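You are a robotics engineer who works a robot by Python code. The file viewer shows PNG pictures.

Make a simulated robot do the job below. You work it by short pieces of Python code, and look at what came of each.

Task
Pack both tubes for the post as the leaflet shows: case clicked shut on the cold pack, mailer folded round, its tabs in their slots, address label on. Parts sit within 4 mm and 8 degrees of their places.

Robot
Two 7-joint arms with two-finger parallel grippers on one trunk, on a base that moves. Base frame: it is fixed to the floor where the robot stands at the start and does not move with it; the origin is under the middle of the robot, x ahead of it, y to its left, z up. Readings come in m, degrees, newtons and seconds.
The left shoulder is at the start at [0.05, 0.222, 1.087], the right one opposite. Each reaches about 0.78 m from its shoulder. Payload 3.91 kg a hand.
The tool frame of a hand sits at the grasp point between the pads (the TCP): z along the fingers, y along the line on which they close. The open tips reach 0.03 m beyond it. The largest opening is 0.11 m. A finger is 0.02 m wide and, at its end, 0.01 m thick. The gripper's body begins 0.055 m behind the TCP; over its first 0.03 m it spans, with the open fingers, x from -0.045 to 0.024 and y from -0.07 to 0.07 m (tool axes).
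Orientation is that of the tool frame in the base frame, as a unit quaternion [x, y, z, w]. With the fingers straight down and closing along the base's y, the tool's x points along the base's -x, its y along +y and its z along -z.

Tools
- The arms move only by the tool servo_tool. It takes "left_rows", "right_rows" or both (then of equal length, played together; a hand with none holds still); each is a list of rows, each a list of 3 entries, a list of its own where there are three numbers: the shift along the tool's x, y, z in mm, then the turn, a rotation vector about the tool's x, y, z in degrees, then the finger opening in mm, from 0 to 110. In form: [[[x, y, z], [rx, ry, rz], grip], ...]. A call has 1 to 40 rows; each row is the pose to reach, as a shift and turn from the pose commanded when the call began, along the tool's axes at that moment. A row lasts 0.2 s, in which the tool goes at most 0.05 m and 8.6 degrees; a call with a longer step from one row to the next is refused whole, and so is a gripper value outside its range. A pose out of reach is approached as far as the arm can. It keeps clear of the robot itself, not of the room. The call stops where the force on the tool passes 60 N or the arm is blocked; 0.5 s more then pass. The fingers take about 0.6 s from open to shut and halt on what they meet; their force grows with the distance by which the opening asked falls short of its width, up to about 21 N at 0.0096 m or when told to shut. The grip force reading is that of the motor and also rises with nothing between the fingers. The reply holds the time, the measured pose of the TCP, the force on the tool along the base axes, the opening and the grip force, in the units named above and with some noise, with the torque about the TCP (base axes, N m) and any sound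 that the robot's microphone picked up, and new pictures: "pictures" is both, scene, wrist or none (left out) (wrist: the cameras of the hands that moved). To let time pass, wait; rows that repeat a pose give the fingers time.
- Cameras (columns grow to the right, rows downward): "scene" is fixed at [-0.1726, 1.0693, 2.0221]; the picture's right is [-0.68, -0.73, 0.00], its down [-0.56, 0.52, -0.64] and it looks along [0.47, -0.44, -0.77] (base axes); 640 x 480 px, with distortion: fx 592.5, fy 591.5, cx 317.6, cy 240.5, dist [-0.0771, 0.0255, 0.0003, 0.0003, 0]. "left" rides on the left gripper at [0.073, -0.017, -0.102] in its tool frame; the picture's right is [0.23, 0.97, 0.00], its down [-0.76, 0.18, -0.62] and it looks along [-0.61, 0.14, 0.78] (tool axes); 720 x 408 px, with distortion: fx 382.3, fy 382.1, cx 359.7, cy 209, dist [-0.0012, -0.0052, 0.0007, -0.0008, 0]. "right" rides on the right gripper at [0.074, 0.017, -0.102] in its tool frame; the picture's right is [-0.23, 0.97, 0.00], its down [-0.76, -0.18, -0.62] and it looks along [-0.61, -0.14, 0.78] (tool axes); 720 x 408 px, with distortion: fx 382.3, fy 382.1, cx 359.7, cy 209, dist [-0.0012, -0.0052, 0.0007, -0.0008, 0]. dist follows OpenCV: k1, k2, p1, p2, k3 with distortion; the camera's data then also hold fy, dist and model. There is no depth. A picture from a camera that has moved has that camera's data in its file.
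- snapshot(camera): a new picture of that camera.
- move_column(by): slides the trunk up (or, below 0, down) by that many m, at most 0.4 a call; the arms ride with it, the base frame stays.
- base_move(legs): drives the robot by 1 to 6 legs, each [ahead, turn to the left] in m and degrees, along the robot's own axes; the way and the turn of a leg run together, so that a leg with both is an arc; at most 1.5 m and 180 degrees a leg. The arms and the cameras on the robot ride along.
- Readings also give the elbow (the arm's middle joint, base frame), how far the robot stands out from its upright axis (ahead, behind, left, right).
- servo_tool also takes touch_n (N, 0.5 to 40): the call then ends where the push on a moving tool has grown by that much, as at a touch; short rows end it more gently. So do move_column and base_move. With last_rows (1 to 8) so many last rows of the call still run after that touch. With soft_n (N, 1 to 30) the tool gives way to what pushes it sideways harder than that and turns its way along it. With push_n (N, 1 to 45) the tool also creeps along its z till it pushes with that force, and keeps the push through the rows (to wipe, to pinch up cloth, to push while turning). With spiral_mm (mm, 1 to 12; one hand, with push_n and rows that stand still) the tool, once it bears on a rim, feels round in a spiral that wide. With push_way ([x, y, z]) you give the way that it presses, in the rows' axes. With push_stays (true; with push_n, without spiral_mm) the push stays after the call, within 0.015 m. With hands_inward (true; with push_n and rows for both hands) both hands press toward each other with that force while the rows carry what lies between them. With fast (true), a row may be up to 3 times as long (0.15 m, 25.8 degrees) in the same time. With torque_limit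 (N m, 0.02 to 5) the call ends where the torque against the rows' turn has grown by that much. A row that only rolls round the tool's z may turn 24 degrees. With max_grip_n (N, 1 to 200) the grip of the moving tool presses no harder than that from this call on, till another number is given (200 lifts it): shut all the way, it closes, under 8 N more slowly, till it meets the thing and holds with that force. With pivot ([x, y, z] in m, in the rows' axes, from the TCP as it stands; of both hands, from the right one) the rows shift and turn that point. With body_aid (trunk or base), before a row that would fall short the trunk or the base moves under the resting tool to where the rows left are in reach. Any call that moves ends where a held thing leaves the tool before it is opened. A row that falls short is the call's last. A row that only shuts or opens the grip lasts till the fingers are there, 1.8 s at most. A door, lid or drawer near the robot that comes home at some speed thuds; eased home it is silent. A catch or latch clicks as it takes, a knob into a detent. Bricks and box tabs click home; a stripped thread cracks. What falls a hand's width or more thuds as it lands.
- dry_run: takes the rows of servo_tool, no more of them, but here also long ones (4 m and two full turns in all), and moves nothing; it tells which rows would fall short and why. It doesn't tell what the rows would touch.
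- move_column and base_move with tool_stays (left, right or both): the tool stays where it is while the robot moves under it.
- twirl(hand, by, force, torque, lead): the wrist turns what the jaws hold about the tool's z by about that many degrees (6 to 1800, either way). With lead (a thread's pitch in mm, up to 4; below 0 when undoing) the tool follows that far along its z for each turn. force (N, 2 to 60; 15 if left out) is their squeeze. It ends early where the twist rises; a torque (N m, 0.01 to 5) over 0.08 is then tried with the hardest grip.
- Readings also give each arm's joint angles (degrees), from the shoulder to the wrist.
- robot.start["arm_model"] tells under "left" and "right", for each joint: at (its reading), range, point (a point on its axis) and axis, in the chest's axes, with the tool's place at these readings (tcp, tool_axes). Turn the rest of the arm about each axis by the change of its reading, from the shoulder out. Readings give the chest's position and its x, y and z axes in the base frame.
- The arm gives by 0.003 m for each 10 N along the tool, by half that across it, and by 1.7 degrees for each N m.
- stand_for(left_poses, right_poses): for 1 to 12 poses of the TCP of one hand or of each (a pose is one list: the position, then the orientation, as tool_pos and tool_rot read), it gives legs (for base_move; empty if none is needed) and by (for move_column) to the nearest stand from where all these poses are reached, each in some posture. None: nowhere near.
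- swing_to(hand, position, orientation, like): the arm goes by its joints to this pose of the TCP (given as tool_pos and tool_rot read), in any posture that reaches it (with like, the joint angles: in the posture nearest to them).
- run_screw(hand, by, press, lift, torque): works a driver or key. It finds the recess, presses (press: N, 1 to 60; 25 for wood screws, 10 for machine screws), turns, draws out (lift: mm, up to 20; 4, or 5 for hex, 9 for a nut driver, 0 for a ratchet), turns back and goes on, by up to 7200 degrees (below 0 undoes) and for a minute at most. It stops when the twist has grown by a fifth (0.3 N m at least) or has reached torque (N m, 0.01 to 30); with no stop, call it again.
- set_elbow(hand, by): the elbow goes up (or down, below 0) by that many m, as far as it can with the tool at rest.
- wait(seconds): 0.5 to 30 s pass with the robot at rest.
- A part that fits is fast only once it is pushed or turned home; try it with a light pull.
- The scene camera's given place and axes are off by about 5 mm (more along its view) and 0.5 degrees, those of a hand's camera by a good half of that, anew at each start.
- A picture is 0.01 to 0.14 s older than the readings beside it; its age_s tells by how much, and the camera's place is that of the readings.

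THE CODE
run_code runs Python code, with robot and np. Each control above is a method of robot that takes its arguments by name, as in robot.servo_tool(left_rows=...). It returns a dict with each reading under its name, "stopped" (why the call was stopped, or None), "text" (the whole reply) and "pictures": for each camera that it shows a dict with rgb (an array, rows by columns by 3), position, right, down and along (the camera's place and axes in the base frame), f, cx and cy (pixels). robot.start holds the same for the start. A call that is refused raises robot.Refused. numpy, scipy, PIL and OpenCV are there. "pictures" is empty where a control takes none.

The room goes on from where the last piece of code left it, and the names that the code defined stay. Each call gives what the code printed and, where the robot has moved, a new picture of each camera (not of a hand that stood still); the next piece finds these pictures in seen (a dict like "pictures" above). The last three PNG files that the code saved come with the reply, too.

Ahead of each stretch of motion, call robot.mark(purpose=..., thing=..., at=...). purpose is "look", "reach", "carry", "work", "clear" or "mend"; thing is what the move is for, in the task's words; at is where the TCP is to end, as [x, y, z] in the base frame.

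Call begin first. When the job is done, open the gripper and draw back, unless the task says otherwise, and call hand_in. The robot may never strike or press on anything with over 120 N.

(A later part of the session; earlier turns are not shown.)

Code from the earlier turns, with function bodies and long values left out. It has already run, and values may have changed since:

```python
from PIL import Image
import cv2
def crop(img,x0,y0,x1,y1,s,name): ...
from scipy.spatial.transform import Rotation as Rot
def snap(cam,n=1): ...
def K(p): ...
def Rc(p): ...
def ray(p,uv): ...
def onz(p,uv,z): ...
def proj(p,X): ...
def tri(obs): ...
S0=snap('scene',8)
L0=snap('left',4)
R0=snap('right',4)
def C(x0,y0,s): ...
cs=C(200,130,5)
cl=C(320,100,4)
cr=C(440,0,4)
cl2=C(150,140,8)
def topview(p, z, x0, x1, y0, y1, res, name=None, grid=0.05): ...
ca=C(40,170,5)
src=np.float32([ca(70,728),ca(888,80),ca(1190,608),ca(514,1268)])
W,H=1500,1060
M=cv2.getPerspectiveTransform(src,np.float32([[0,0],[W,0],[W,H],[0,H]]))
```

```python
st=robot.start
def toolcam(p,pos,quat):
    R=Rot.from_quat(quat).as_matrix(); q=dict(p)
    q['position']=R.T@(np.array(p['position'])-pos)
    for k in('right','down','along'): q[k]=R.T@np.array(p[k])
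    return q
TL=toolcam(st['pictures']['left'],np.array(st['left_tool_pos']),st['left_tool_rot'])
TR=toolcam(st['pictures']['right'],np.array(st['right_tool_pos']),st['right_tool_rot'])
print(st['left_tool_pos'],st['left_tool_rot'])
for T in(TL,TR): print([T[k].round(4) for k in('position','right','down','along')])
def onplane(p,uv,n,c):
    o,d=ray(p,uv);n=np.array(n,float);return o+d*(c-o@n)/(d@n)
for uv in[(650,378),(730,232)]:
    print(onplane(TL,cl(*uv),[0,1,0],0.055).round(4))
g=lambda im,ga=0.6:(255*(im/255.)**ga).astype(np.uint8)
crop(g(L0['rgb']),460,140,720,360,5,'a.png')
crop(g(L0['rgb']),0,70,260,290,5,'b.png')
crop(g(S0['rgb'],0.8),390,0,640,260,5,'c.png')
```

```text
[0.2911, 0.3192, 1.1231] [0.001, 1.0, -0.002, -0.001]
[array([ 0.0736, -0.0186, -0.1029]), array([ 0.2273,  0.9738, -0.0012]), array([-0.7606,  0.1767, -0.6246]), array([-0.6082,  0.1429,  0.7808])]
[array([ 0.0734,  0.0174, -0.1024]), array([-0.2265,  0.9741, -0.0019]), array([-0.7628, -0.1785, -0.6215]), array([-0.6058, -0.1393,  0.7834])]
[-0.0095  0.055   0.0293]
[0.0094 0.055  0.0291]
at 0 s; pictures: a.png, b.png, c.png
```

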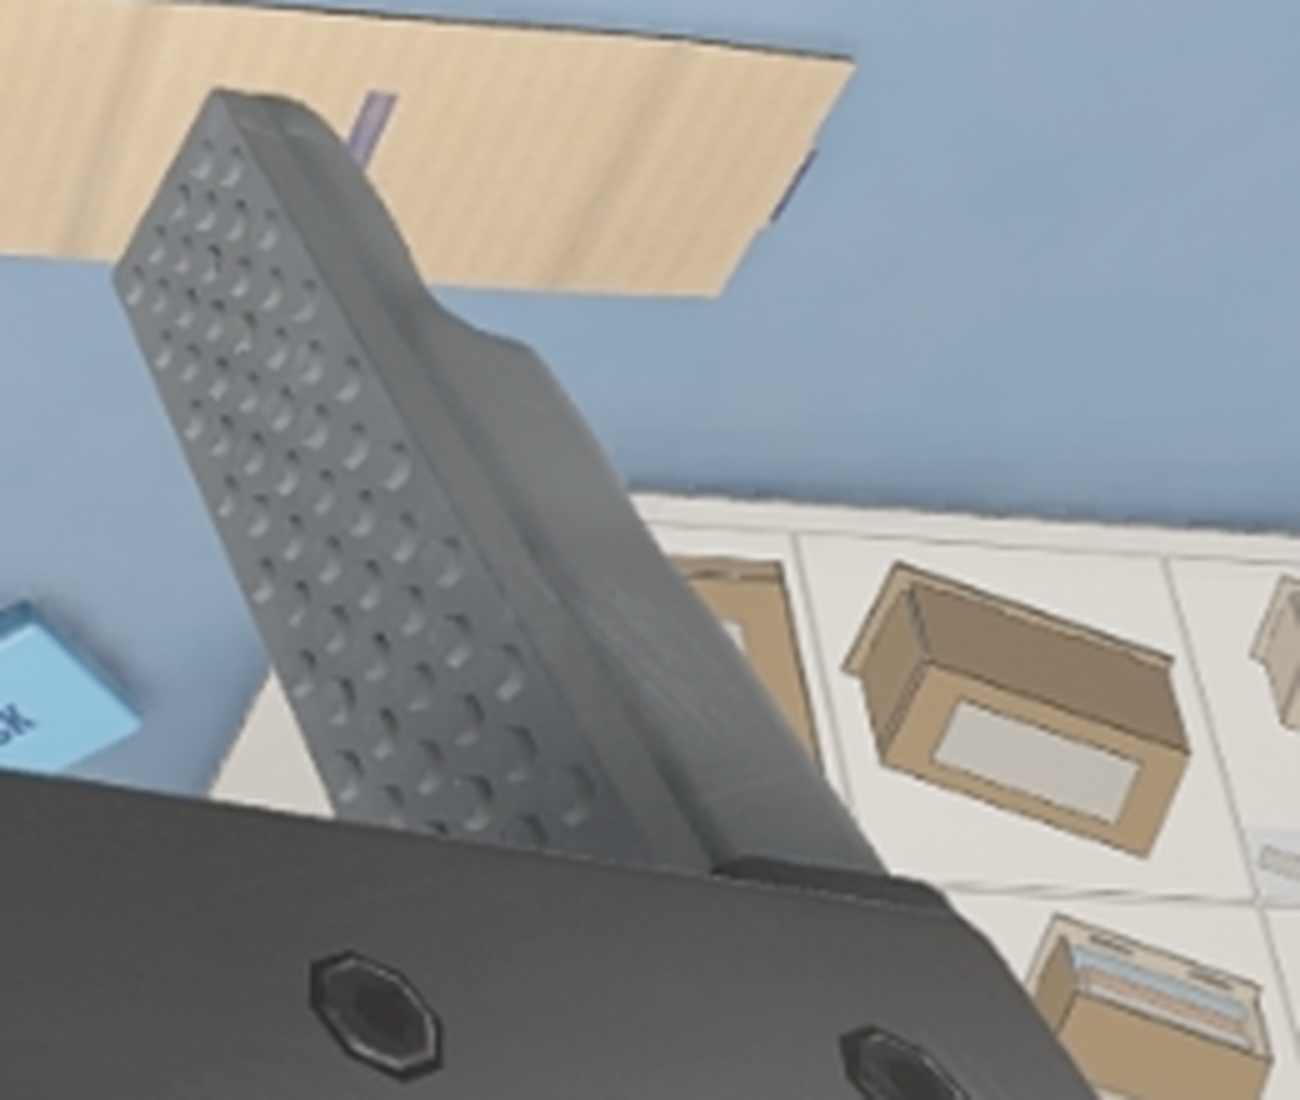

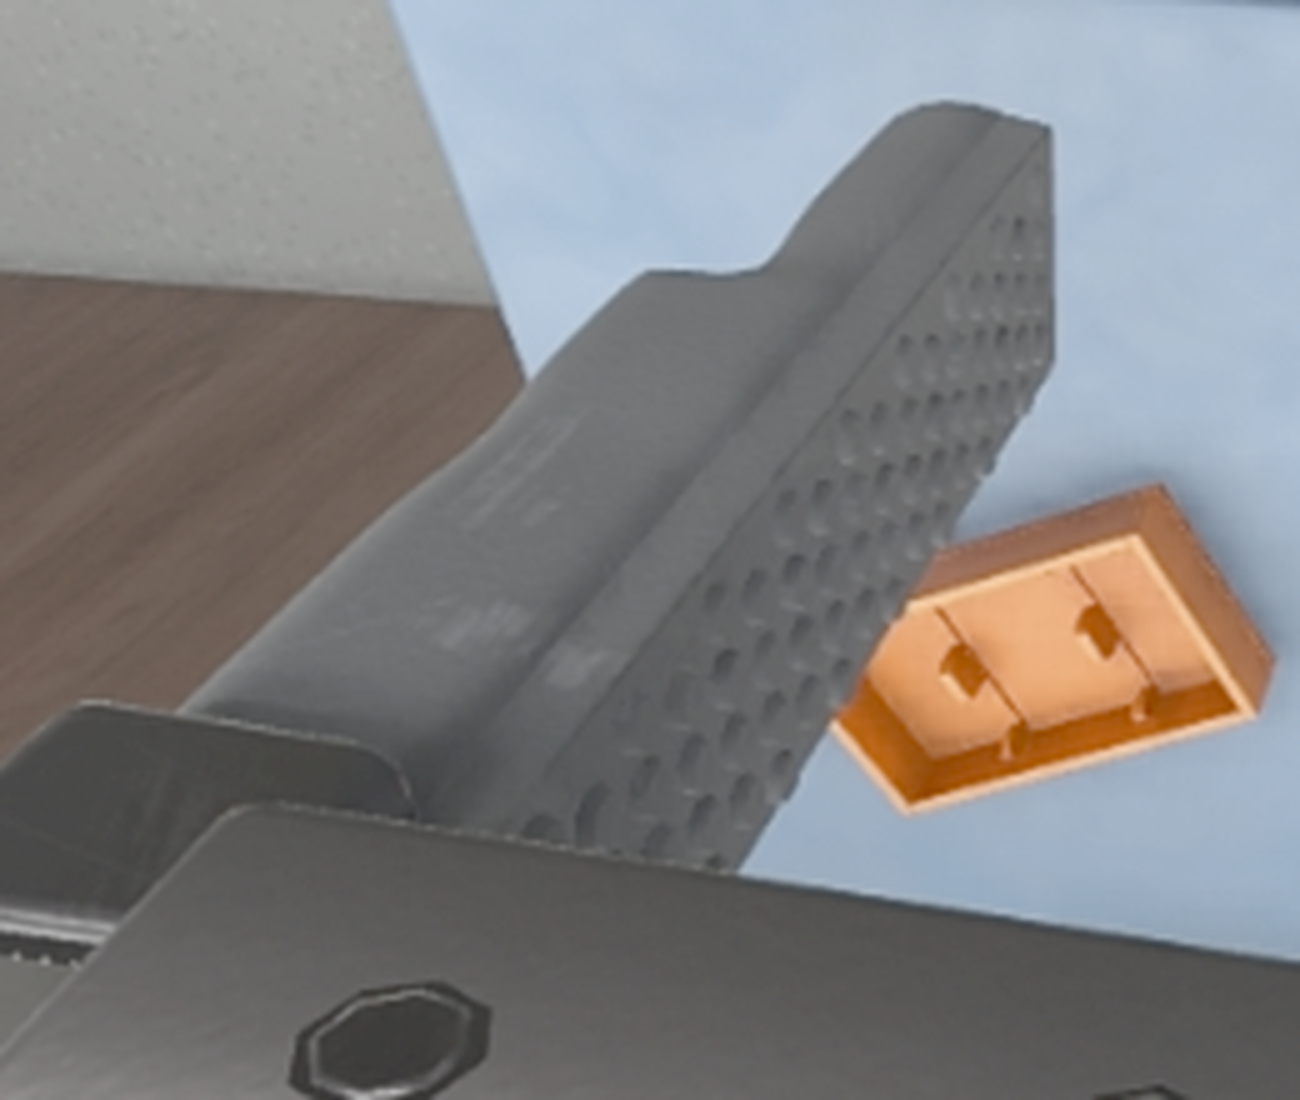

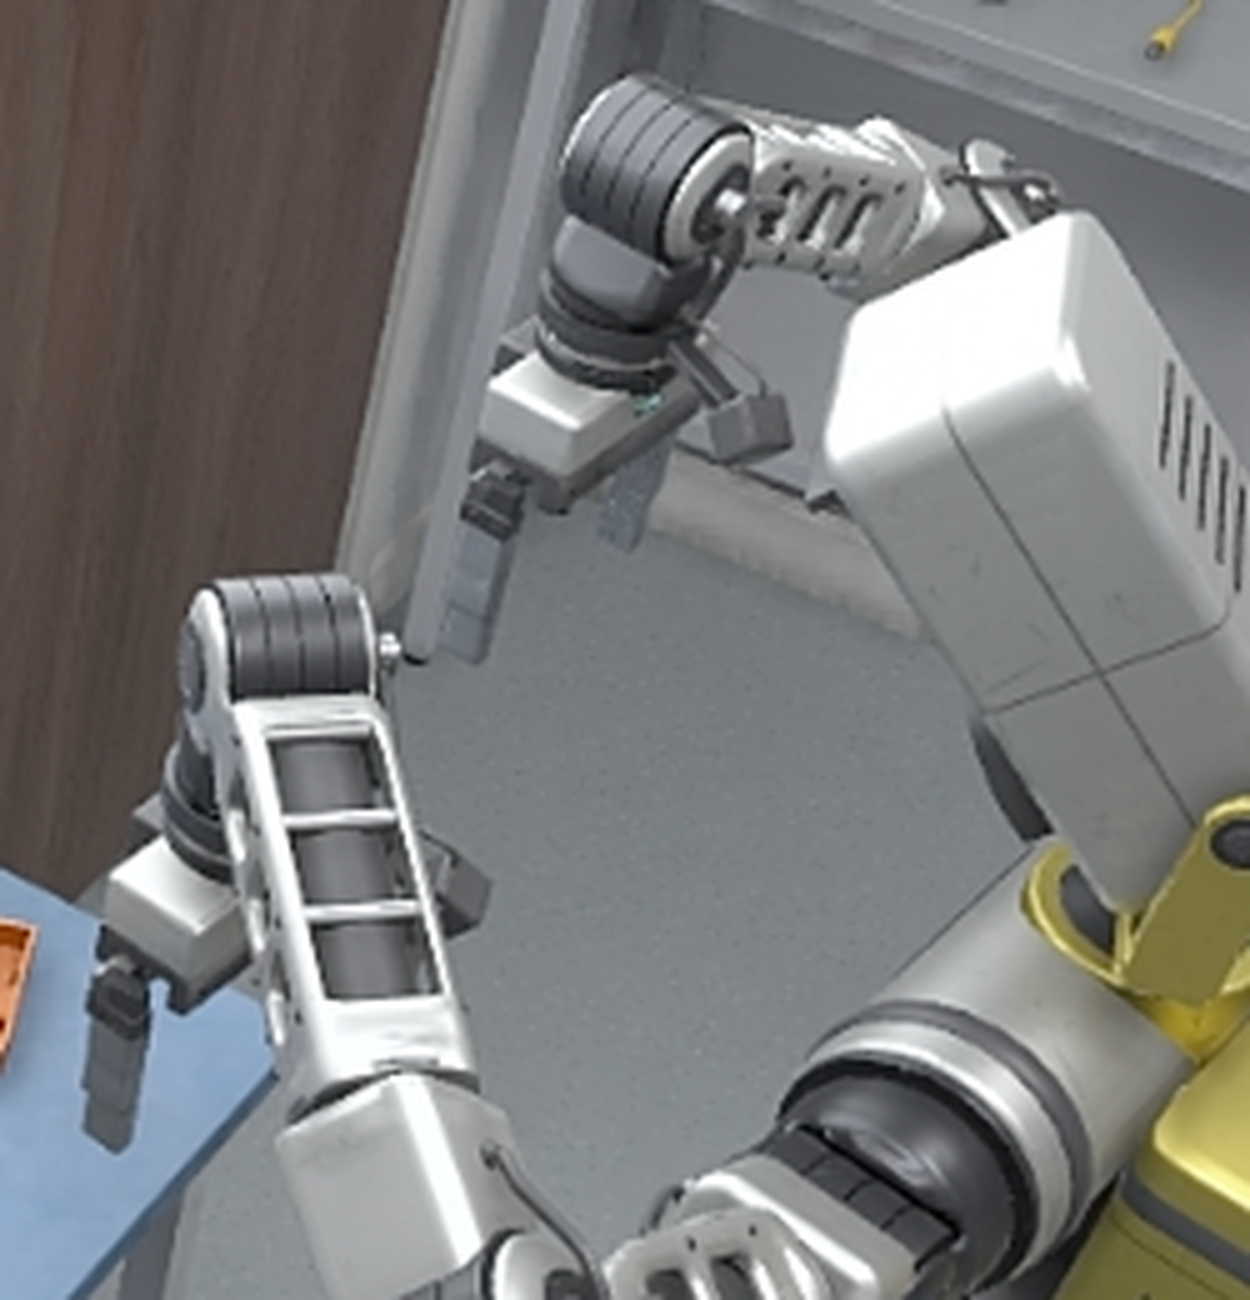

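```python
c1=C(460,140,5); c2=C(0,70,5)
for uv in[(215,90),(260,93),(305,105),(345,145),(400,240),(435,300),(480,333),(528,347),(630,500),(890,875)]:
    print(onplane(TL,c1(*uv),[1,0,0],0.0097).round(4))
for uv in[(1050,128),(995,112),(945,100),(900,118),(830,185),(765,268),(720,275),(648,271),(490,430),(185,712),(85,702)]:
    print(onplane(TL,c2(*uv),[1,0,0],0.0097).round(4))
print(onplane(TL,c2(1050,128),[0,1,0],-0.055),onplane(TL,c2(1055,360),[0,1,0],-0.055))
print(onplane(TL,c2(240,805),[1,0,0],0.024),onplane(TL,c1(945,912),[1,0,0],0.024))
zt=0.8625
pts={'rectNR':(105,129),'rectNL':(504,159),'rectFL':(458,346),'rectFR':(93,318),'baseNR':(56,76),'baseNL':(539,112),'baseFR':(47,335),'inner':(473,357),'f1N0':(531,149),'f1N':(1243,210),'f1F':(1136,397),'f2L':(378,727),'f2R0':(73,338),
'c1aN':(692,163),'c1aF':(622,366),'c1bN':(1106,198),'c1bF':(1009,390),'c2aR':(68,459),'c2aL':(440,481),'c2bR':(57,625),'c2bL':(400,641),'tab1a':(1214,281),'tab1b':(1180,338),'slot1a':(71,184),'slot1b':(84,268),'slot2a':(146,101),'slot2b':(243,125),'slot3a':(377,119),'slot3b':(470,143)}
P={k:onz(L0,cl(*v),zt) for k,v in pts.items()}
O=np.mean([P[k] for k in('rectNR','rectNL','rectFL','rectFR')],0); d=P['f1F']-P['baseFR']; yaw=np.degrees(np.arctan2(d[1],d[0]))-90
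print(O,yaw)
Rt=Rot.from_euler('z',yaw,degrees=True).as_matrix()
for k in P: print(k,(Rt.T@(P[k]-O)*1000).round(1)[:2])
```

```text
[0.0097 0.0549 0.0285]
[0.0097 0.0592 0.0297]
[0.0097 0.063  0.0292]
[0.0097 0.0645 0.0238]
[0.0097 0.0639 0.0108]
[0.0097 0.0637 0.0035]
[0.0097 0.0658 0.0004]
[ 0.0097  0.0692 -0.0002]
[ 0.0097  0.0691 -0.0156]
[ 0.0097  0.0697 -0.0435]
[ 0.0097 -0.0582  0.0285]
[ 0.0097 -0.0622  0.0291]
[ 0.0097 -0.0657  0.0294]
[ 0.0097 -0.0673  0.0252]
[ 0.0097 -0.0677  0.0139]
[ 0.0097 -0.067   0.0023]
[ 0.0097 -0.0688  0.0005]
[ 0.0097 -0.0723 -0.0006]
[ 0.0097 -0.072  -0.0184]
[ 0.0097 -0.0725 -0.0413]
[ 0.0097 -0.0761 -0.0416]
[ 0.01491799 -0.055       0.01773683] [-0.00283888 -0.055       0.01826928]
[ 0.024      -0.05667929 -0.05862192] [ 0.024       0.0515191  -0.05826187]
[0.4243417  0.38494792 0.8625    ] 9.193374299166067
rectNR [-30.9 -52.6]
rectNL [-29.4  53.4]
rectFL [31.4 52.6]
rectFR [ 28.9 -53.4]
baseNR [-45.  -65.8]
baseNL [-43.5  59.7]
baseFR [ 35.7 -66.4]
inner [35.  57.7]
f1N0 [-32.8  60. ]
f1N [-28.1 257.4]
f1F [ 35.7 257.6]
f2L [197.8  55.2]
f2R0 [ 36.2 -58.9]
c1aN [-31.7 103.6]
c1aF [ 35.1 101.9]
c1bN [-29.1 218.4]
c1bF [ 35.8 218.7]
c2aR [ 81.5 -59. ]
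c2aL [82.4 56.6]
c2bR [154.  -60.6]
c2bL [153.7  55.8]
tab1a [ -5.5 260.7]
tab1b [ 14.1 260.5]
slot1a [-14. -61.]
slot1b [ 12.3 -56.6]
slot2a [-39.6 -42.4]
slot2b [-34.5 -16.7]
slot3a [-38.6  18. ]
slot3b [-33.4  43.5]
at 0 s; pictures: none, as the robot has not moved
```

```python
for i in range(4):
    r=robot.snapshot(camera='left'); p=r['pictures']['left']; print(p['position'],p['along'],p['right'])
print(r['text'], r.keys())
AM=st['arm_model']
def rodr(a,t):
    a=a/np.linalg.norm(a);Kk=np.array([[0,-a[2],a[1]],[a[2],0,-a[0]],[-a[1],a[0],0]]);return np.eye(3)+np.sin(t)*Kk+(1-np.cos(t))*Kk@Kk
AMn={h:{k:np.array(v,float) for k,v in AM[h].items()} for h in AM}
def fk(h,q):
    m=AMn[h];R=np.eye(3);t=np.zeros(3);pts=[];axs=[]
    for i in range(7):
        pts.append(R@m['point'][i]+t);axs.append(R@m['axis'][i])
        Ri=rodr(m['axis'][i],np.radians(q[i]-m['at'][i]));ti=m['point'][i]-Ri@m['point'][i]
        t=R@ti+t;R=R@Ri
    return R@m['tcp']+t,R@m['tool_axes'].T,np.array(pts),np.array(axs)
def ik(h,p,R,q0,it=80,margin=2):
    q=np.array(q0,float);rg=AMn[h]['range'];lo=rg[:,0]+margin;hi=rg[:,1]-margin
    for k in range(it):
        pp,RR,pts,axs=fk(h,q)
        e=np.r_[p-pp,0.2*Rot.from_matrix(R@RR.T).as_rotvec()]
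        if np.linalg.norm(e)<2e-4: break
        J=np.vstack([np.cross(axs,pp-pts).T,0.2*axs.T]);free=np.ones(7,bool)
        for _ in range(3):
            Jf=J*free;dq=np.degrees(Jf.T@np.linalg.solve(Jf@Jf.T+2e-4*np.eye(6),e))
            blk=((q<=lo)&(dq<0))|((q>=hi)&(dq>0))
            if not (blk&free).any():break
            free&=~blk
        dq*=min(1,12/(np.abs(dq).max()+1e-9));q=np.clip(q+dq,lo,hi)
    return q,np.linalg.norm(e)
for h in('left','right'):
    p,R,pts,axs=fk(h,AM[h]['at']);print(np.linalg.norm(pts[3]-pts[1]),np.linalg.norm(pts[5]-pts[3]),np.linalg.norm(p-pts[5]))
RD=np.diag([-1.,1,-1])
def Rz(a):return Rot.from_euler('z',a,degrees=True).as_matrix()
def Ry(a):return Rot.from_euler('y',a,degrees=True).as_matrix()
def Rx(a):return Rot.from_euler('x',a,degrees=True).as_matrix()
def ori(yaw=0,pitch=0,roll=0):
    # table frame; pitch>0: fingers point away from camera side (camera goes up); roll>0: fingers point to the left
    return Rz(yaw)@Ry(-pitch)@Rx(roll)@RD
from scipy.spatial.transform import Slerp
def sim_path(h,q,poses,stand,n=12):
    # poses in table frame (m), stand=(u,v,chest height over table)
    out=[]
    p0,R0_,_,_=fk(h,q)
    for p,R in poses:
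        p=np.array(p)-stand; sl=Slerp([0,1],Rot.from_matrix([R0_,R]));worst=0
        for s in np.linspace(0,1,n+1)[1:]:
            q,e=ik(h,p0+(p-p0)*s,sl(s).as_matrix(),q);worst=max(worst,e)
        p0,R0_=p,R;out.append((q.round(0).tolist(),round(e*1000,1),round(worst*1000,1),(fk(h,q)[2][3]+stand).round(2).tolist()))
    return out
for stand in ([-0.36,0,0.225],[-0.32,0,0.225]):
    stand=np.array(stand);print(stand)
    for o in sim_path('left',AM['left']['at'],[((0.19,0.11,0.15),ori(-42)),((0.19,0.11,0.035),ori(-42)),((0,0,0.035),ori(-90)),((0.19,0.11,0.035),ori(-42)),((0,0,0.035),ori(90))],stand):print('L',o)
    for o in sim_path('right',AM['right']['at'],[((0.06,-0.2,0.04),ori(-70)),((0,0,0.06),ori(-90)),((0,0,0.06),ori(0)),((0,0,0.06),ori(90)),((0.06,-0.2,0.04),ori(110)),((0.295,-0.142,0.035),ori(-10))],stand):print('R',o)
```

```text
[0.2177 0.3012 1.2262] [ 0.6069  0.1386 -0.7826] [-0.2254  0.9743 -0.0022]
[0.2177 0.3012 1.2262] [ 0.6069  0.1386 -0.7826] [-0.2254  0.9743 -0.0022]
[0.2177 0.3012 1.2262] [ 0.6069  0.1386 -0.7826] [-0.2254  0.9743 -0.0022]
[0.2177 0.3012 1.2262] [ 0.6069  0.1386 -0.7826] [-0.2254  0.9743 -0.0022]
taken dict_keys(['stopped', 'text', 'taken', 'pictures'])
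0.29830757616929543 0.28870886720016065 0.1900002631577125
0.2982565338764601 0.28868309614523674 0.1900000263157876
[-0.36   0.     0.225]
L ([-64.0, 145.0, 73.0, 88.0, -71.0, 76.0, -170.0], np.float64(66.2), np.float64(66.2), [-0.08, 0.38, 0.33])
L ([-64.0, 145.0, 56.0, 95.0, -72.0, 57.0, -170.0], np.float64(78.8), np.float64(78.8), [-0.08, 0.38, 0.33])
L ([-64.0, 145.0, 65.0, 130.0, -89.0, 55.0, -170.0], np.float64(91.6), np.float64(91.6), [-0.08, 0.38, 0.33])
L ([-64.0, 145.0, 56.0, 95.0, -72.0, 57.0, -170.0], np.float64(78.8), np.float64(86.8), [-0.08, 0.38, 0.33])
L ([-64.0, 145.0, 65.0, 124.0, -78.0, 56.0, -7.0], np.float64(84.0), np.float64(84.0), [-0.08, 0.38, 0.33])
R ([93.0, 50.0, -93.0, 110.0, -88.0, 89.0, -51.0], np.float64(0.0), np.float64(0.0), [-0.1, -0.44, 0.24])
R ([96.0, 17.0, -91.0, 107.0, -85.0, 89.0, -0.0], np.float64(0.0), np.float64(0.0), [-0.02, -0.29, 0.25])
R ([94.0, 17.0, -89.0, 107.0, -86.0, 91.0, -90.0], np.float64(0.2), np.float64(0.2), [-0.02, -0.29, 0.24])
R ([98.0, 18.0, -93.0, 110.0, -86.0, 88.0, -170.0], np.float64(30.2), np.float64(30.2), [-0.02, -0.29, 0.26])
R ([132.0, 24.0, -145.0, 132.0, -109.0, 49.0, -170.0], np.float64(114.3), np.float64(114.3), [-0.09, -0.33, 0.4])
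R ([90.0, 1.0, -92.0, 16.0, -88.0, 87.0, -154.0], np.float64(17.8), np.float64(103.6), [-0.01, -0.2, 0.23])
[-0.32   0.     0.225]
L ([-64.0, 145.0, 74.0, 91.0, -70.0, 81.0, -169.0], np.float64(45.8), np.float64(45.8), [-0.04, 0.38, 0.33])
L ([-64.0, 145.0, 57.0, 98.0, -71.0, 60.0, -168.0], np.float64(58.7), np.float64(58.7), [-0.04, 0.38, 0.33])
L ([-64.0, 145.0, 67.0, 134.0, -86.0, 56.0, -170.0], np.float64(83.1), np.float64(83.1), [-0.04, 0.38, 0.33])
L ([-64.0, 145.0, 57.0, 98.0, -71.0, 60.0, -168.0], np.float64(58.7), np.float64(77.1), [-0.04, 0.38, 0.33])
L ([-64.0, 145.0, 66.0, 130.0, -79.0, 57.0, -1.0], np.float64(79.5), np.float64(79.5), [-0.04, 0.38, 0.33])
R ([94.0, 54.0, -94.0, 119.0, -88.0, 89.0, -45.0], np.float64(0.0), np.float64(0.0), [-0.08, -0.45, 0.24])
R ([96.0, 17.0, -91.0, 114.0, -84.0, 88.0, 8.0], np.float64(0.0), np.float64(0.0), [0.02, -0.29, 0.26])
R ([94.0, 17.0, -89.0, 115.0, -86.0, 91.0, -82.0], np.float64(0.2), np.float64(0.2), [0.02, -0.29, 0.24])
R ([87.0, 16.0, -83.0, 115.0, -90.0, 97.0, -170.0], np.float64(4.5), np.float64(4.5), [0.02, -0.28, 0.21])
R ([136.0, 22.0, -145.0, 137.0, -103.0, 48.0, -170.0], np.float64(102.7), np.float64(102.7), [-0.06, -0.32, 0.42])
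R ([90.0, 9.0, -91.0, 35.0, -89.0, 90.0, -144.0], np.float64(0.0), np.float64(91.3), [0.03, -0.25, 0.23])
at 0 s; pictures: none, as the robot has not moved
```

```python
print(onplane(S0,(462,352),[0,1,0],0.2), onplane(S0,(493,452),[0,0,1],0.1))
robot.mark(purpose="reach",thing="cold pack",at=[0.597,0.523,0.895])
r=robot.base_move(legs=[[0,90],[0.199,0],[0.1686,-81.5]])
print(r['text']); last=r
```

```text
[0.15232927 0.2        0.5299996 ] [-0.05960189  0.17130866  0.1       ]
t: 9.0
left_tool_pos: [0.3143, 0.6817, 1.1236]
left_tool_rot: [-0.092, 0.996, 0.0, 0.0]
left_wrist_force: [-0.9, 0.9, 0.1]
left_wrist_torque: [-0.02, 0.0, -0.01]
left_opening: 0.11
left_finger_force: 0.2
left_joint angles: [1.7, 118.5, 30.7, 116.0, -49.2, 102.5, -141.8]
left_elbow: [0.0604, 0.7973, 1.2379]
right_tool_pos: [0.4172, 0.4025, 1.1851]
right_tool_rot: [-0.092, 0.996, 0.0, 0.0]
right_wrist_force: [-0.9, -1.3, -0.4]
right_wrist_torque: [0.0, 0.01, 0.01]
right_opening: 0.1099
right_finger_force: 0.1
right_joint angles: [120.4, 5.1, -70.1, 79.0, -61.6, 115.2, -94.2]
right_elbow: [0.4297, 0.1427, 1.2421]
trunk travel left (down, up): [-0.329, 0.154]
robot x, y, heading: [0.0878, 0.3169, 10.7]
stands out: [0.385, 0.293, 0.553, 0.296]
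chest position: [0.087, 0.3152, 1.0858]
chest axes: [[0.9827, 0.1853, 0.0002], [-0.1853, 0.9827, -0.0002], [-0.0002, 0.0001, 1.0]]
at 9 s; pictures: scene, right, left
```

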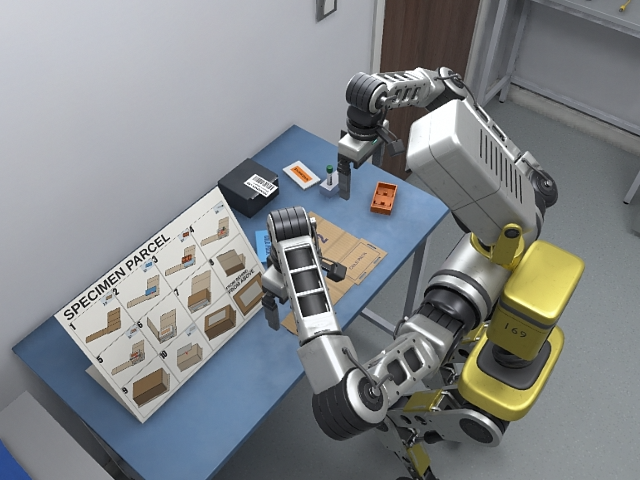

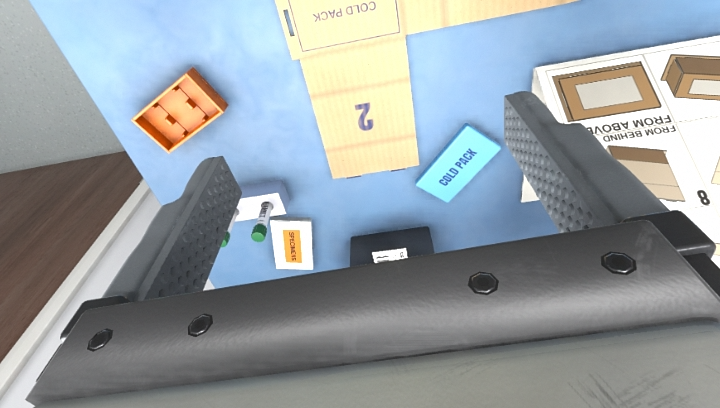

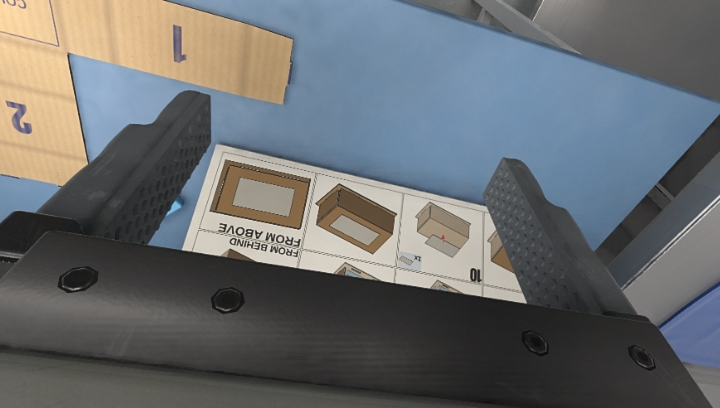

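```python
L1=snap('left',4);R1=snap('right',4)
def tag(p,r,h): p['tp']=np.array(r[h+'_tool_pos']);p['tq']=np.array(r[h+'_tool_rot']);p['h']=h;return p
tag(L0,st,'left');tag(R0,st,'right');tag(L1,last,'left');tag(R1,last,'right');S0['h']='scene'
crop(R1['rgb'],260,0,540,220,5,'a.png')
crop(R1['rgb'],120,55,330,285,5,'b.png')
crop(L1['rgb'],0,0,330,250,4,'c.png')
```

```text
at 9 s; pictures: a.png, b.png, c.png
```

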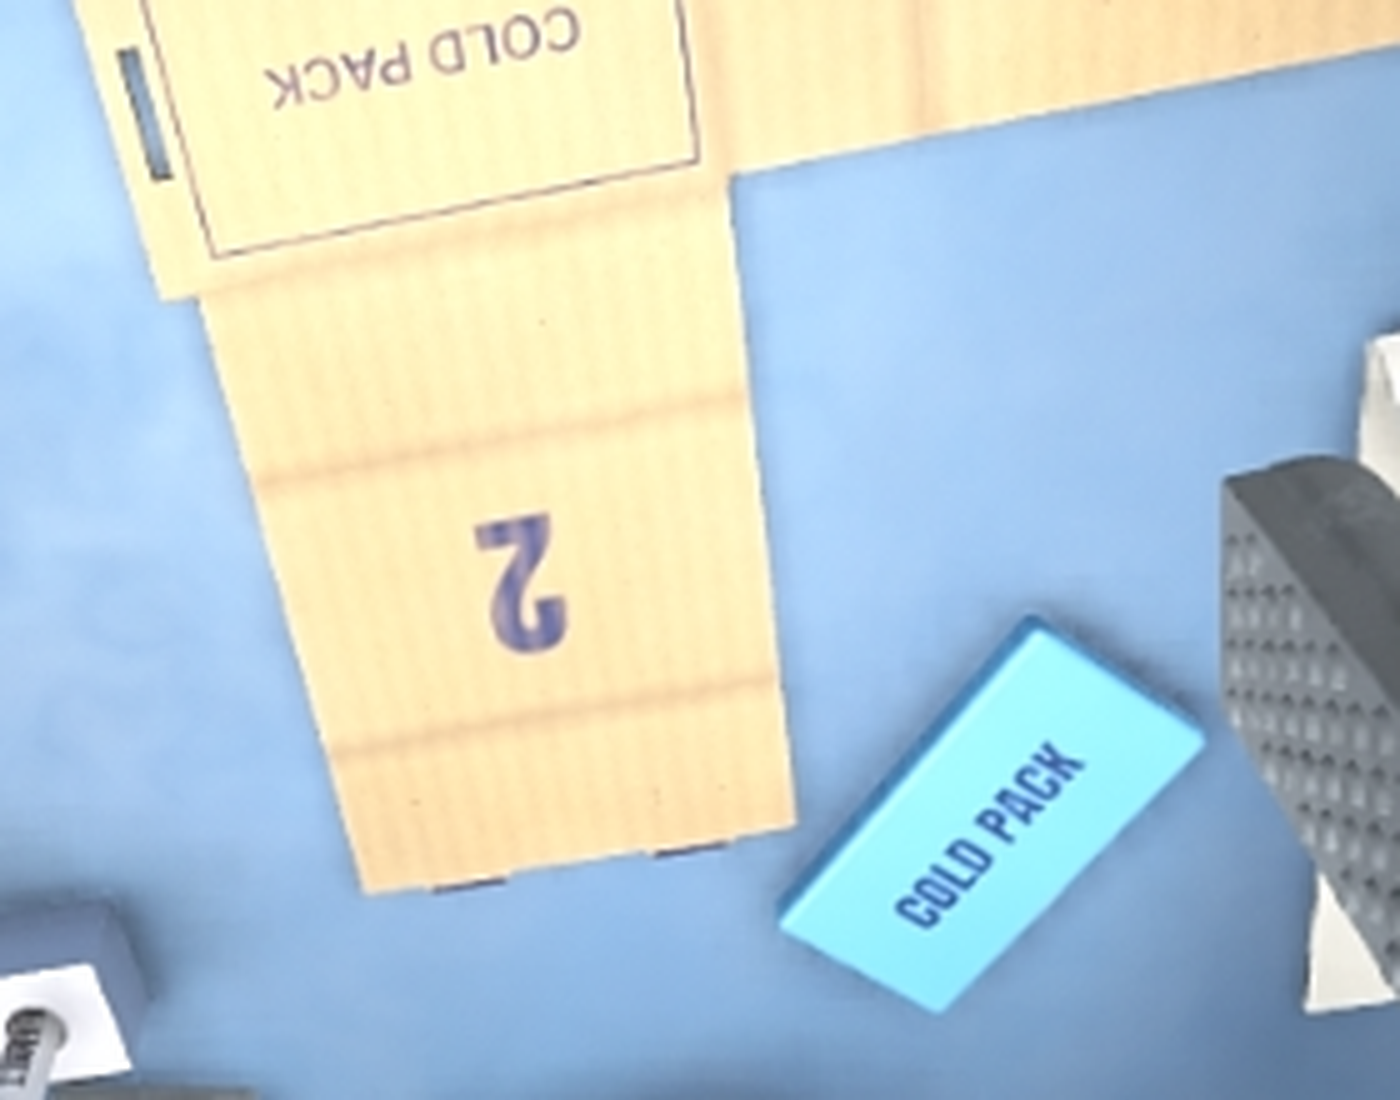

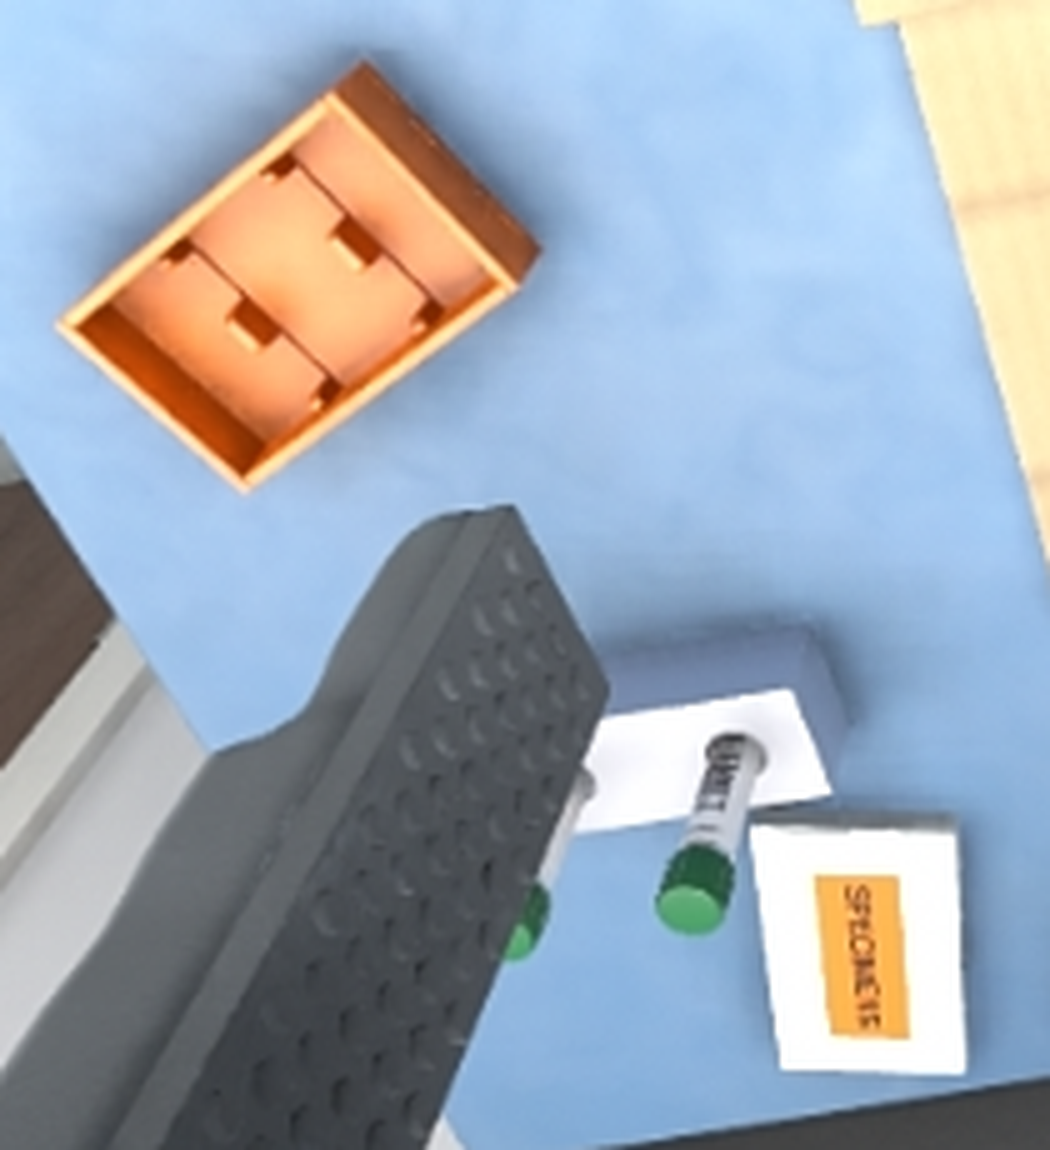

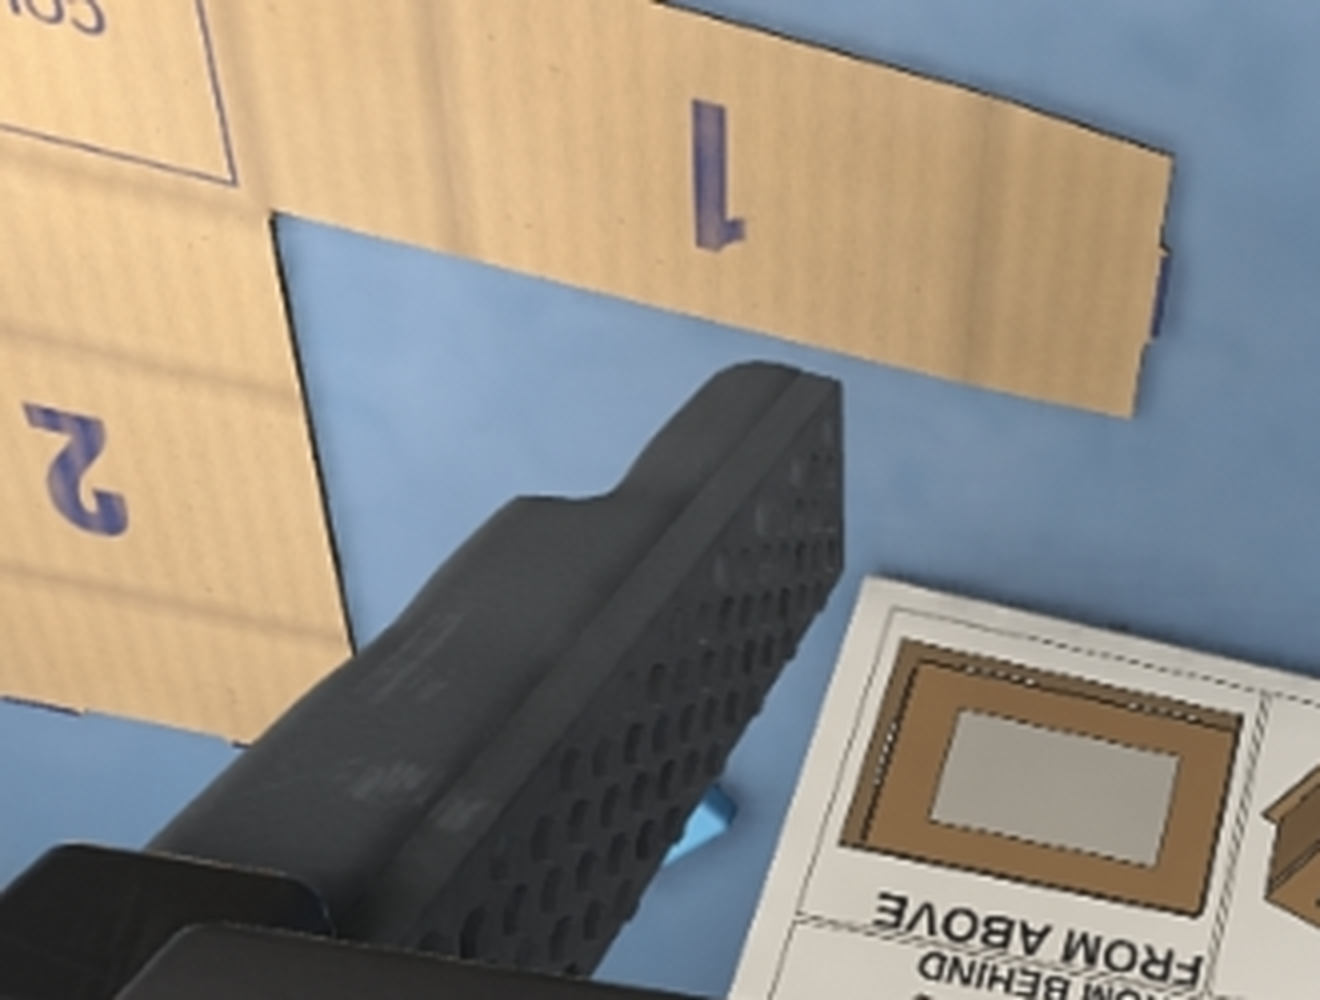

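```python
from scipy.optimize import least_squares
V={'S0':S0,'L0':L0,'R0':R0,'L1':L1,'R1':R1}
OBS={}
def add(v,c,**kw):
    for k,uv in kw.items(): OBS.setdefault(k,{})[v]=c(*uv)
cs8=C(200,140,8)
add('S0',cs,baseFR=(806,540),rectFR=(805,560),baseNR=(939,613),baseNL=(793,776),inner=(662,694),f1N=(509,1043),f1F=(403,968),f2L=(413,538),f2R=(555,405),rectNR=(900,613),rectNL=(774,752),rectFL=(678,691),
    cA=(953,400),cB=(853,383),cC=(892,258),cD=(988,270),cAb=(950,426))
add('S0',cs8,pA=(651,959),pD=(616,711),pC=(441,729),lidNL=(831,395),lidNR=(966,317),lidFR=(793,164),lidFL=(660,236),cap1=(1039,216),cap2=(1127,138),rackNL=(1040,409),rackFL=(958,360),rackNR=(1202,260),
    labNL=(534,458),labNR=(626,380),labFR=(443,269),labFL=(350,348))
add('L0',cl,rectNR=(105,129),rectNL=(504,159),rectFL=(458,346),rectFR=(93,318),baseNR=(56,76),baseNL=(539,112),baseFR=(47,335),inner=(473,357),f1N=(1243,210),f1F=(1136,397),f2L=(378,727),f2R0=(73,338),pA=(588,657),pB=(674,738),pAb=(583,641))
add('L0',cl2,cA=(620,293),cB=(812,587),cC=(250,745),cAb=(657,213),cBb=(844,495))
add('R0',cr,baseFR=(852,251),rectFR=(908,209),f2R=(842,695),f2R0=(879,244),cA=(456,376),cC=(260,695),cD=(163,590),cAb=(428,348))
a=C(260,0,5);b=C(120,55,5);c=C(0,0,4)
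add('R1',a,baseFR=(162,302),rectFR=(214,258),rectFL=(698,160),inner=(728,176),f2R0=(199,296),f2R=(365,895),f2L=(796,824),pA=(1040,630),pB=(1206,740),pC=(938,1015),pD=(779,925),pAb=(1030,613))
add('R1',b,cA=(332,92),cB=(519,286),cC=(246,494),cD=(54,325),cAb=(364,59),cBb=(542,248),cap1=(691,908),rackNL=(792,689),rackFL=(832,794),lidNL=(957,833),lidNR=(750,825),lidFR=(781,1070),lidFL=(967,1073))
add('L1',c,rectFL=(236,184),inner=(271,211),f1N=(1171,156),f1F=(1133,417))
FING={'left':[((1,1),c1(215,90)),((-1,1),c1(113,272)),((1,-1),c2(1050,128)),((-1,-1),c2(1055,360))],
      'right':[((1,1),a(1224,478)),((-1,1),a(1221,705)),((1,-1),b(513,505)),((-1,-1),b(610,690))]}
TC={'left':TL,'right':TR}
def orthoR(p):
    U,_,Vt=np.linalg.svd(Rc(p));return U@Vt
def corr(p,d,dv=None):
    R=orthoR(p);q=dict(p)
    pos=np.array(p['position'])+R.T@d[:3]/1000; R2=Rot.from_rotvec(np.radians(d[3:])).as_matrix()@R
    if dv is not None:
        dR=Rot.from_rotvec(np.radians(dv[3:])).as_matrix();pos=pos+dv[:3]/1000;R2=R2@dR.T
    q['position']=pos;q['right'],q['down'],q['along']=R2;return q
def projn(p,X):
    Xc=(np.atleast_2d(X)-p['position'])@Rc(p).T
    x=Xc[:,0]/Xc[:,2];y=Xc[:,1]/Xc[:,2];k1,k2,p1,p2,k3=p['dist'];r2=x*x+y*y;rad=1+k1*r2+k2*r2*r2
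    return np.c_[(x*rad+2*p1*x*y+p2*(r2+2*x*x))*p['f']+p['cx'],(y*rad+p1*(r2+2*y*y)+2*p2*x*y)*p['fy']+p['cy']]
for v in ('L0','L1','R0','R1'):
    T=toolcam(V[v],V[v]['tp'],V[v]['tq']);print(v,[T[k].round(4) for k in('position','right','along')])
def meanTC(h):
    Ts=[toolcam(p,p['tp'],p['tq']) for p in V.values() if p['h']==h];q=dict(Ts[0])
    for k in('position','right','down','along'):q[k]=np.mean([t[k] for t in Ts],0)
    return q
EXTRA=[]
def BA():
    global CAL,VC,PT,TC
    TC={h:meanTC(h) for h in('left','right')}
    names=[k for k in OBS if len(OBS[k])>1];vs=list(V);cams=['scene','left','right']
    X0=np.array([tri([(V[v],uv) for v,uv in OBS[k].items()])[0] for k in names])
    def un(x):
        cal={c:x[6*i:6*i+6] for i,c in enumerate(cams)};f=x[18:21];dv={v:x[21+6*i:27+6*i] for i,v in enumerate(vs)};X=X0+x[21+6*len(vs):].reshape(-1,3)/1000
        return cal,f,dv,X
    def res(x,show=False):
        cal,f,dv,X=un(x);r=[]
        for c in cams:r+=list(cal[c]/([5,5,10,.5,.5,.5] if c=='scene' else [2,2,3,.3,.3,.3]))
        r+=list(f/[.5,1,.5])
        for v in vs:
            r+=list(dv[v]/[.6,.6,.6,.12,.12,.12]);p=corr(V[v],cal[V[v]['h']],dv[v])
            ii=[i for i,k in enumerate(names) if v in OBS[k]]
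            if ii:
                e=projn(p,X[ii])-np.array([OBS[names[i]][v] for i in ii]);r+=list(e.ravel()/0.4)
                if show:print(v,'rms',e.std().round(2),[(names[i],e[j].round(1).tolist()) for j,i in enumerate(ii) if np.abs(e[j]).max()>1],dv[v].round(2))
        for h in FING:
            p=corr(TC[h],cal[h]);Xf=np.array([[s[0]*(10+f[0]),s[1]*(55+f[1]),30+f[2]] for s,_ in FING[h]])/1000
            e=projn(p,Xf)-np.array([uv for _,uv in FING[h]]);r+=list(e.ravel()/1.0)
            if show:print(h,e.round(1).tolist())
        D=dict(zip(names,X))
        for fn in EXTRA:r+=list(fn(D))
        return np.array(r)
    s=least_squares(res,np.zeros(21+6*len(vs)+3*len(names)),loss='soft_l1',f_scale=2);res(s.x,True)
    CAL,f,dv,X=un(s.x);print({k:v.round(2) for k,v in CAL.items()},f.round(2))
    VC={v:corr(V[v],CAL[V[v]['h']],dv[v]) for v in vs};PT=dict(zip(names,X))
def samez(ks,s=0.3):
    return lambda D:(np.array([D[k][2] for k in ks])-np.mean([D[k][2] for k in ks]))*1000/s
EXTRA=[samez(['rectNR','rectNL','rectFL','rectFR','baseNR','baseNL','baseFR','inner','f2R0']),samez(['cA','cB','cC','cD']),samez(['pA','pB','pC','pD']),samez(['lidNL','lidNR','lidFR','lidFL'])]
BA()
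O=np.mean([PT[k] for k in('rectNR','rectNL','rectFL','rectFR')],0); d=PT['f1F']-PT['baseFR']; yaw=np.degrees(np.arctan2(d[1],d[0]))-90
print(O,yaw);Rt=Rz(yaw)
for k in PT: print(k,(Rt.T@(PT[k]-O)*1000).round(1))
```

```text
L0 [array([ 0.0736, -0.0186, -0.1029]), array([ 0.2273,  0.9738, -0.0012]), array([-0.6082,  0.1429,  0.7808])]
L1 [array([ 0.0735, -0.0158, -0.1026]), array([0.2277, 0.9737, 0.0011]), array([-0.6072,  0.1412,  0.7819])]
R0 [array([ 0.0734,  0.0174, -0.1024]), array([-0.2265,  0.9741, -0.0019]), array([-0.6058, -0.1393,  0.7834])]
R1 [array([ 0.0729,  0.0166, -0.1007]), array([-0.2234,  0.9748, -0.002 ]), array([-0.6079, -0.1378,  0.782 ])]
S0 rms 0.24 [] [-0.01 -0.02 -0.01  0.03 -0.01 -0.  ]
L0 rms 0.16 [] [-0.04  0.13 -0.21  0.05  0.03  0.04]
R0 rms 0.16 [] [-0.04 -0.14  0.12 -0.04 -0.04  0.02]
L1 rms 0.13 [] [ 0.03 -0.13  0.12 -0.04 -0.02 -0.05]
R1 rms 0.14 [] [ 0.05  0.17 -0.02  0.02  0.05 -0.01]
left [[-0.2, -0.6], [-0.0, 0.8], [0.3, -0.2], [-0.1, 0.2]]
right [[-0.2, 0.3], [0.3, 0.0], [-0.1, -0.1], [-0.2, -0.3]]
{'scene': array([ 1.33, -0.22,  3.18,  0.11,  0.37, -0.38]), 'left': array([ 0.41, -0.72,  3.67, -0.04,  0.02, -0.11]), 'right': array([-0.71,  1.39, -2.62, -0.06,  0.1 ,  0.  ])} [-0.58  0.52  0.  ]
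[0.42489108 0.3860103  0.85953716] 9.210024923205069
baseFR [ 35.7 -66.5  -0.1]
rectFR [ 28.9 -53.1   0. ]
baseNR [-44.9 -65.6  -0. ]
baseNL [-43.2  59.7  -0.1]
inner [35.2 58.  -0.2]
f1N [-2.750e+01  2.571e+02  1.000e-01]
f1F [ 35.7 256.6   0.9]
f2L [ 1.973e+02  5.470e+01 -1.000e-01]
f2R [195.7 -61.5   0.3]
rectNR [-30.6 -52.6  -0. ]
rectNL [-28.9  53.5  -0.1]
rectFL [30.6 52.1  0.1]
cA [  20.8 -177.7   18.5]
cB [  70.3 -157.2   18.5]
cC [ 107.  -245.5   18.5]
cD [  57.2 -266.6   18.5]
cAb [  20.5 -177.7   -1.5]
pA [149.4 117.4   7.7]
pD [223.   46.2   7.7]
pC [262.4  86.1   7.7]
lidNL [ 257.1 -108.7    7.1]
lidNR [ 242.4 -166.3    7.1]
lidFR [ 341.4 -191.9    7.1]
lidFL [ 355.  -133.9    7.1]
cap1 [ 199.3 -149.1   92. ]
rackNL [ 184.7 -130.    27.8]
rackFL [ 219.3 -130.5   29.3]
f2R0 [ 36.4 -59.   -0.2]
pB [188.2 157.4   7.6]
pAb [147.9 116.6   1.6]
cBb [  70.  -157.5   -2.8]
at 9 s; pictures: none, as the robot has not moved
```

```python
np.set_printoptions(suppress=True,precision=3,linewidth=160)
O=np.array([0.4249,0.3860,0.8595]);YAW=8.25;Rt=Rz(YAW)
def T(X):return (np.array(X)-O)@Rt*1000
def B(x):return np.array(x,float)/1000@Rt.T+O
for k in PT: print(k,T(PT[k]).round(1))
# leaflet corners
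Sc=VC['S0']
bl=onz(Sc,src[3],0.858);br=onz(Sc,src[2],0.858)
vv=Rt[:,1]
print('leaflet',T(bl),T(br),T(onplane(Sc,src[1],vv,br@vv)),T(onplane(Sc,src[0],vv,bl@vv)))
for k in('labNL','labNR','labFR','labFL'):print(k,T(onz(Sc,OBS[k]['S0'],0.93)))
pb=onz(Sc,cs8(402,628),0.857);print('disp',T(pb),T(onplane(Sc,cs8(382,479),vv,pb@vv)))
def chest(r=None):
    r=r or last;return np.array(r['chest position']),Rz(r['robot x, y, heading'][2])
def fkT(h,q,r=None):
    cp,cR=chest(r);p,R,pts,_=fk(h,q);return T(cp+cR@p),Rt.T@cR@R,T(cp+pts@cR.T)
def ikT(h,p,R,q0,r=None):
    cp,cR=chest(r);q,e=ik(h,cR.T@(B(p)-cp),cR.T@Rt@R,q0);return q,e*1000
def meas(h,r=None):
    r=r or last;return T(r[h+'_tool_pos']),Rt.T@Rot.from_quat(r[h+'_tool_rot']).as_matrix()
def ypr(R):
    e=Rot.from_matrix(R@RD).as_euler('ZYX',degrees=True);return np.array([e[0],-e[1],e[2]])
QN=[95,30,-90,100,-85,85,-90]
print(T(last['chest position']),meas('left')[0],ypr(meas('left')[1]),meas('right')[0])
q1,e=ikT('left',(80,225,260),ori(-5,15),QN);print(q1,e)
q0=np.array(last['left_joint angles'])
for s in np.linspace(0,1,9):
    p,R,pts=fkT('left',q0+(q1-q0)*s);print(p.round(),ypr(R).round(),pts[3].round())
q=q1
for p,R in[((207,105,120),ori(-43)),((207,105,30),ori(-43)),((100,50,60),ori(20)),((0,0,30),ori(90)),((0,0,30),ori(0)),((0,0,30),ori(-90))]:
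    q,e=ikT('left',p,R,q);print(q.round(),round(e,1))
```

```text
baseFR [ 36.8 -65.8  -0. ]
rectFR [ 29.8 -52.6   0.1]
baseNR [-43.8 -66.3  -0. ]
baseNL [-44.2  59.   -0. ]
inner [34.3 58.6 -0.2]
f1N [-31.8 256.7   0.1]
f1F [ 31.4 257.2   0.9]
f2L [196.4  58.   -0. ]
f2R [196.7 -58.2   0.4]
rectNR [-29.7 -53.1   0. ]
rectNL [-29.8  53.1  -0.1]
rectFL [29.7 52.6  0.1]
cA [  23.8 -177.3   18.5]
cB [  72.9 -156.    18.5]
cC [ 111.1 -243.7   18.5]
cD [  61.7 -265.6   18.5]
cAb [  23.5 -177.3   -1.5]
pA [147.4 119.9   7.7]
pD [222.1  50.    7.7]
pC [260.9  90.5   7.7]
lidNL [ 258.9 -104.4    7.1]
lidNR [ 245.1 -162.2    7.1]
lidFR [ 344.5 -186.1    7.1]
lidFL [ 357.2 -127.9    7.1]
cap1 [ 201.7 -145.8   92.1]
rackNL [ 186.8 -126.9   27.8]
rackFL [ 221.4 -126.8   29.3]
f2R0 [ 37.4 -58.4  -0.2]
pB [185.5 160.6   7.7]
pAb [145.9 119.1   1.6]
cBb [  72.6 -156.3   -2.8]
leaflet [ 97.228 615.761  -1.5  ] [ 95.536 192.248  -1.5  ] [246.553 192.248 261.002] [244.973 615.761 265.679]
labNL [274.464  23.628  70.5  ]
labNR [274.344 -21.015  70.5  ]
labFR [356.523 -22.907  70.5  ]
labFL [355.395  23.323  70.5  ]
disp [308.284  59.589  -2.5  ] [307.503  59.589  69.227]
[-344.562  -21.581  226.3  ] [-67.025 308.51  264.1  ] [ 2.305 -0.     0.   ] [ -5.253  17.434 325.6  ]
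[ 114.62    51.164  -79.17   101.874  -78.656  105.088 -134.092] 0.014067386630933891
[-68. 309. 263.] [ 2. -0. -0.] [-302.  460.  378.]
[-68. 347. 256.] [10.  3. -7.] [-327.  479.  335.]
[-61. 367. 240.] [ 15.   5. -15.] [-330.  493.  289.]
[-43. 369. 222.] [ 16.   5. -21.] [-312.  500.  249.]
[-16. 353. 210.] [ 14.   5. -24.] [-277.  500.  223.]
[ 15. 324. 208.] [  9.   6. -24.] [-234.  492.  216.]
[ 42. 288. 217.] [  4.   8. -20.] [-189.  478.  231.]
[ 64. 252. 235.] [ -1.  11. -12.] [-153.  457.  265.]
[ 80. 225. 260.] [-5. 15.  0.] [-132.  430.  314.]
[  91.   19.  -75.   69.  -97.  103. -170.] 29.0
[  89.   21.  -89.   71.  -94.   88. -170.] 25.9
[ 90.  22. -86.  93. -89.  94. -92.] 0.0
[ 87.  18. -89. 111. -92.  91.   0.] 0.0
[ 88.  18. -89. 111. -92.  91. -90.] 0.1
[ 102.   17. -103.  114.  -86.   78. -170.] 27.7
at 9 s; pictures: none, as the robot has not moved
```

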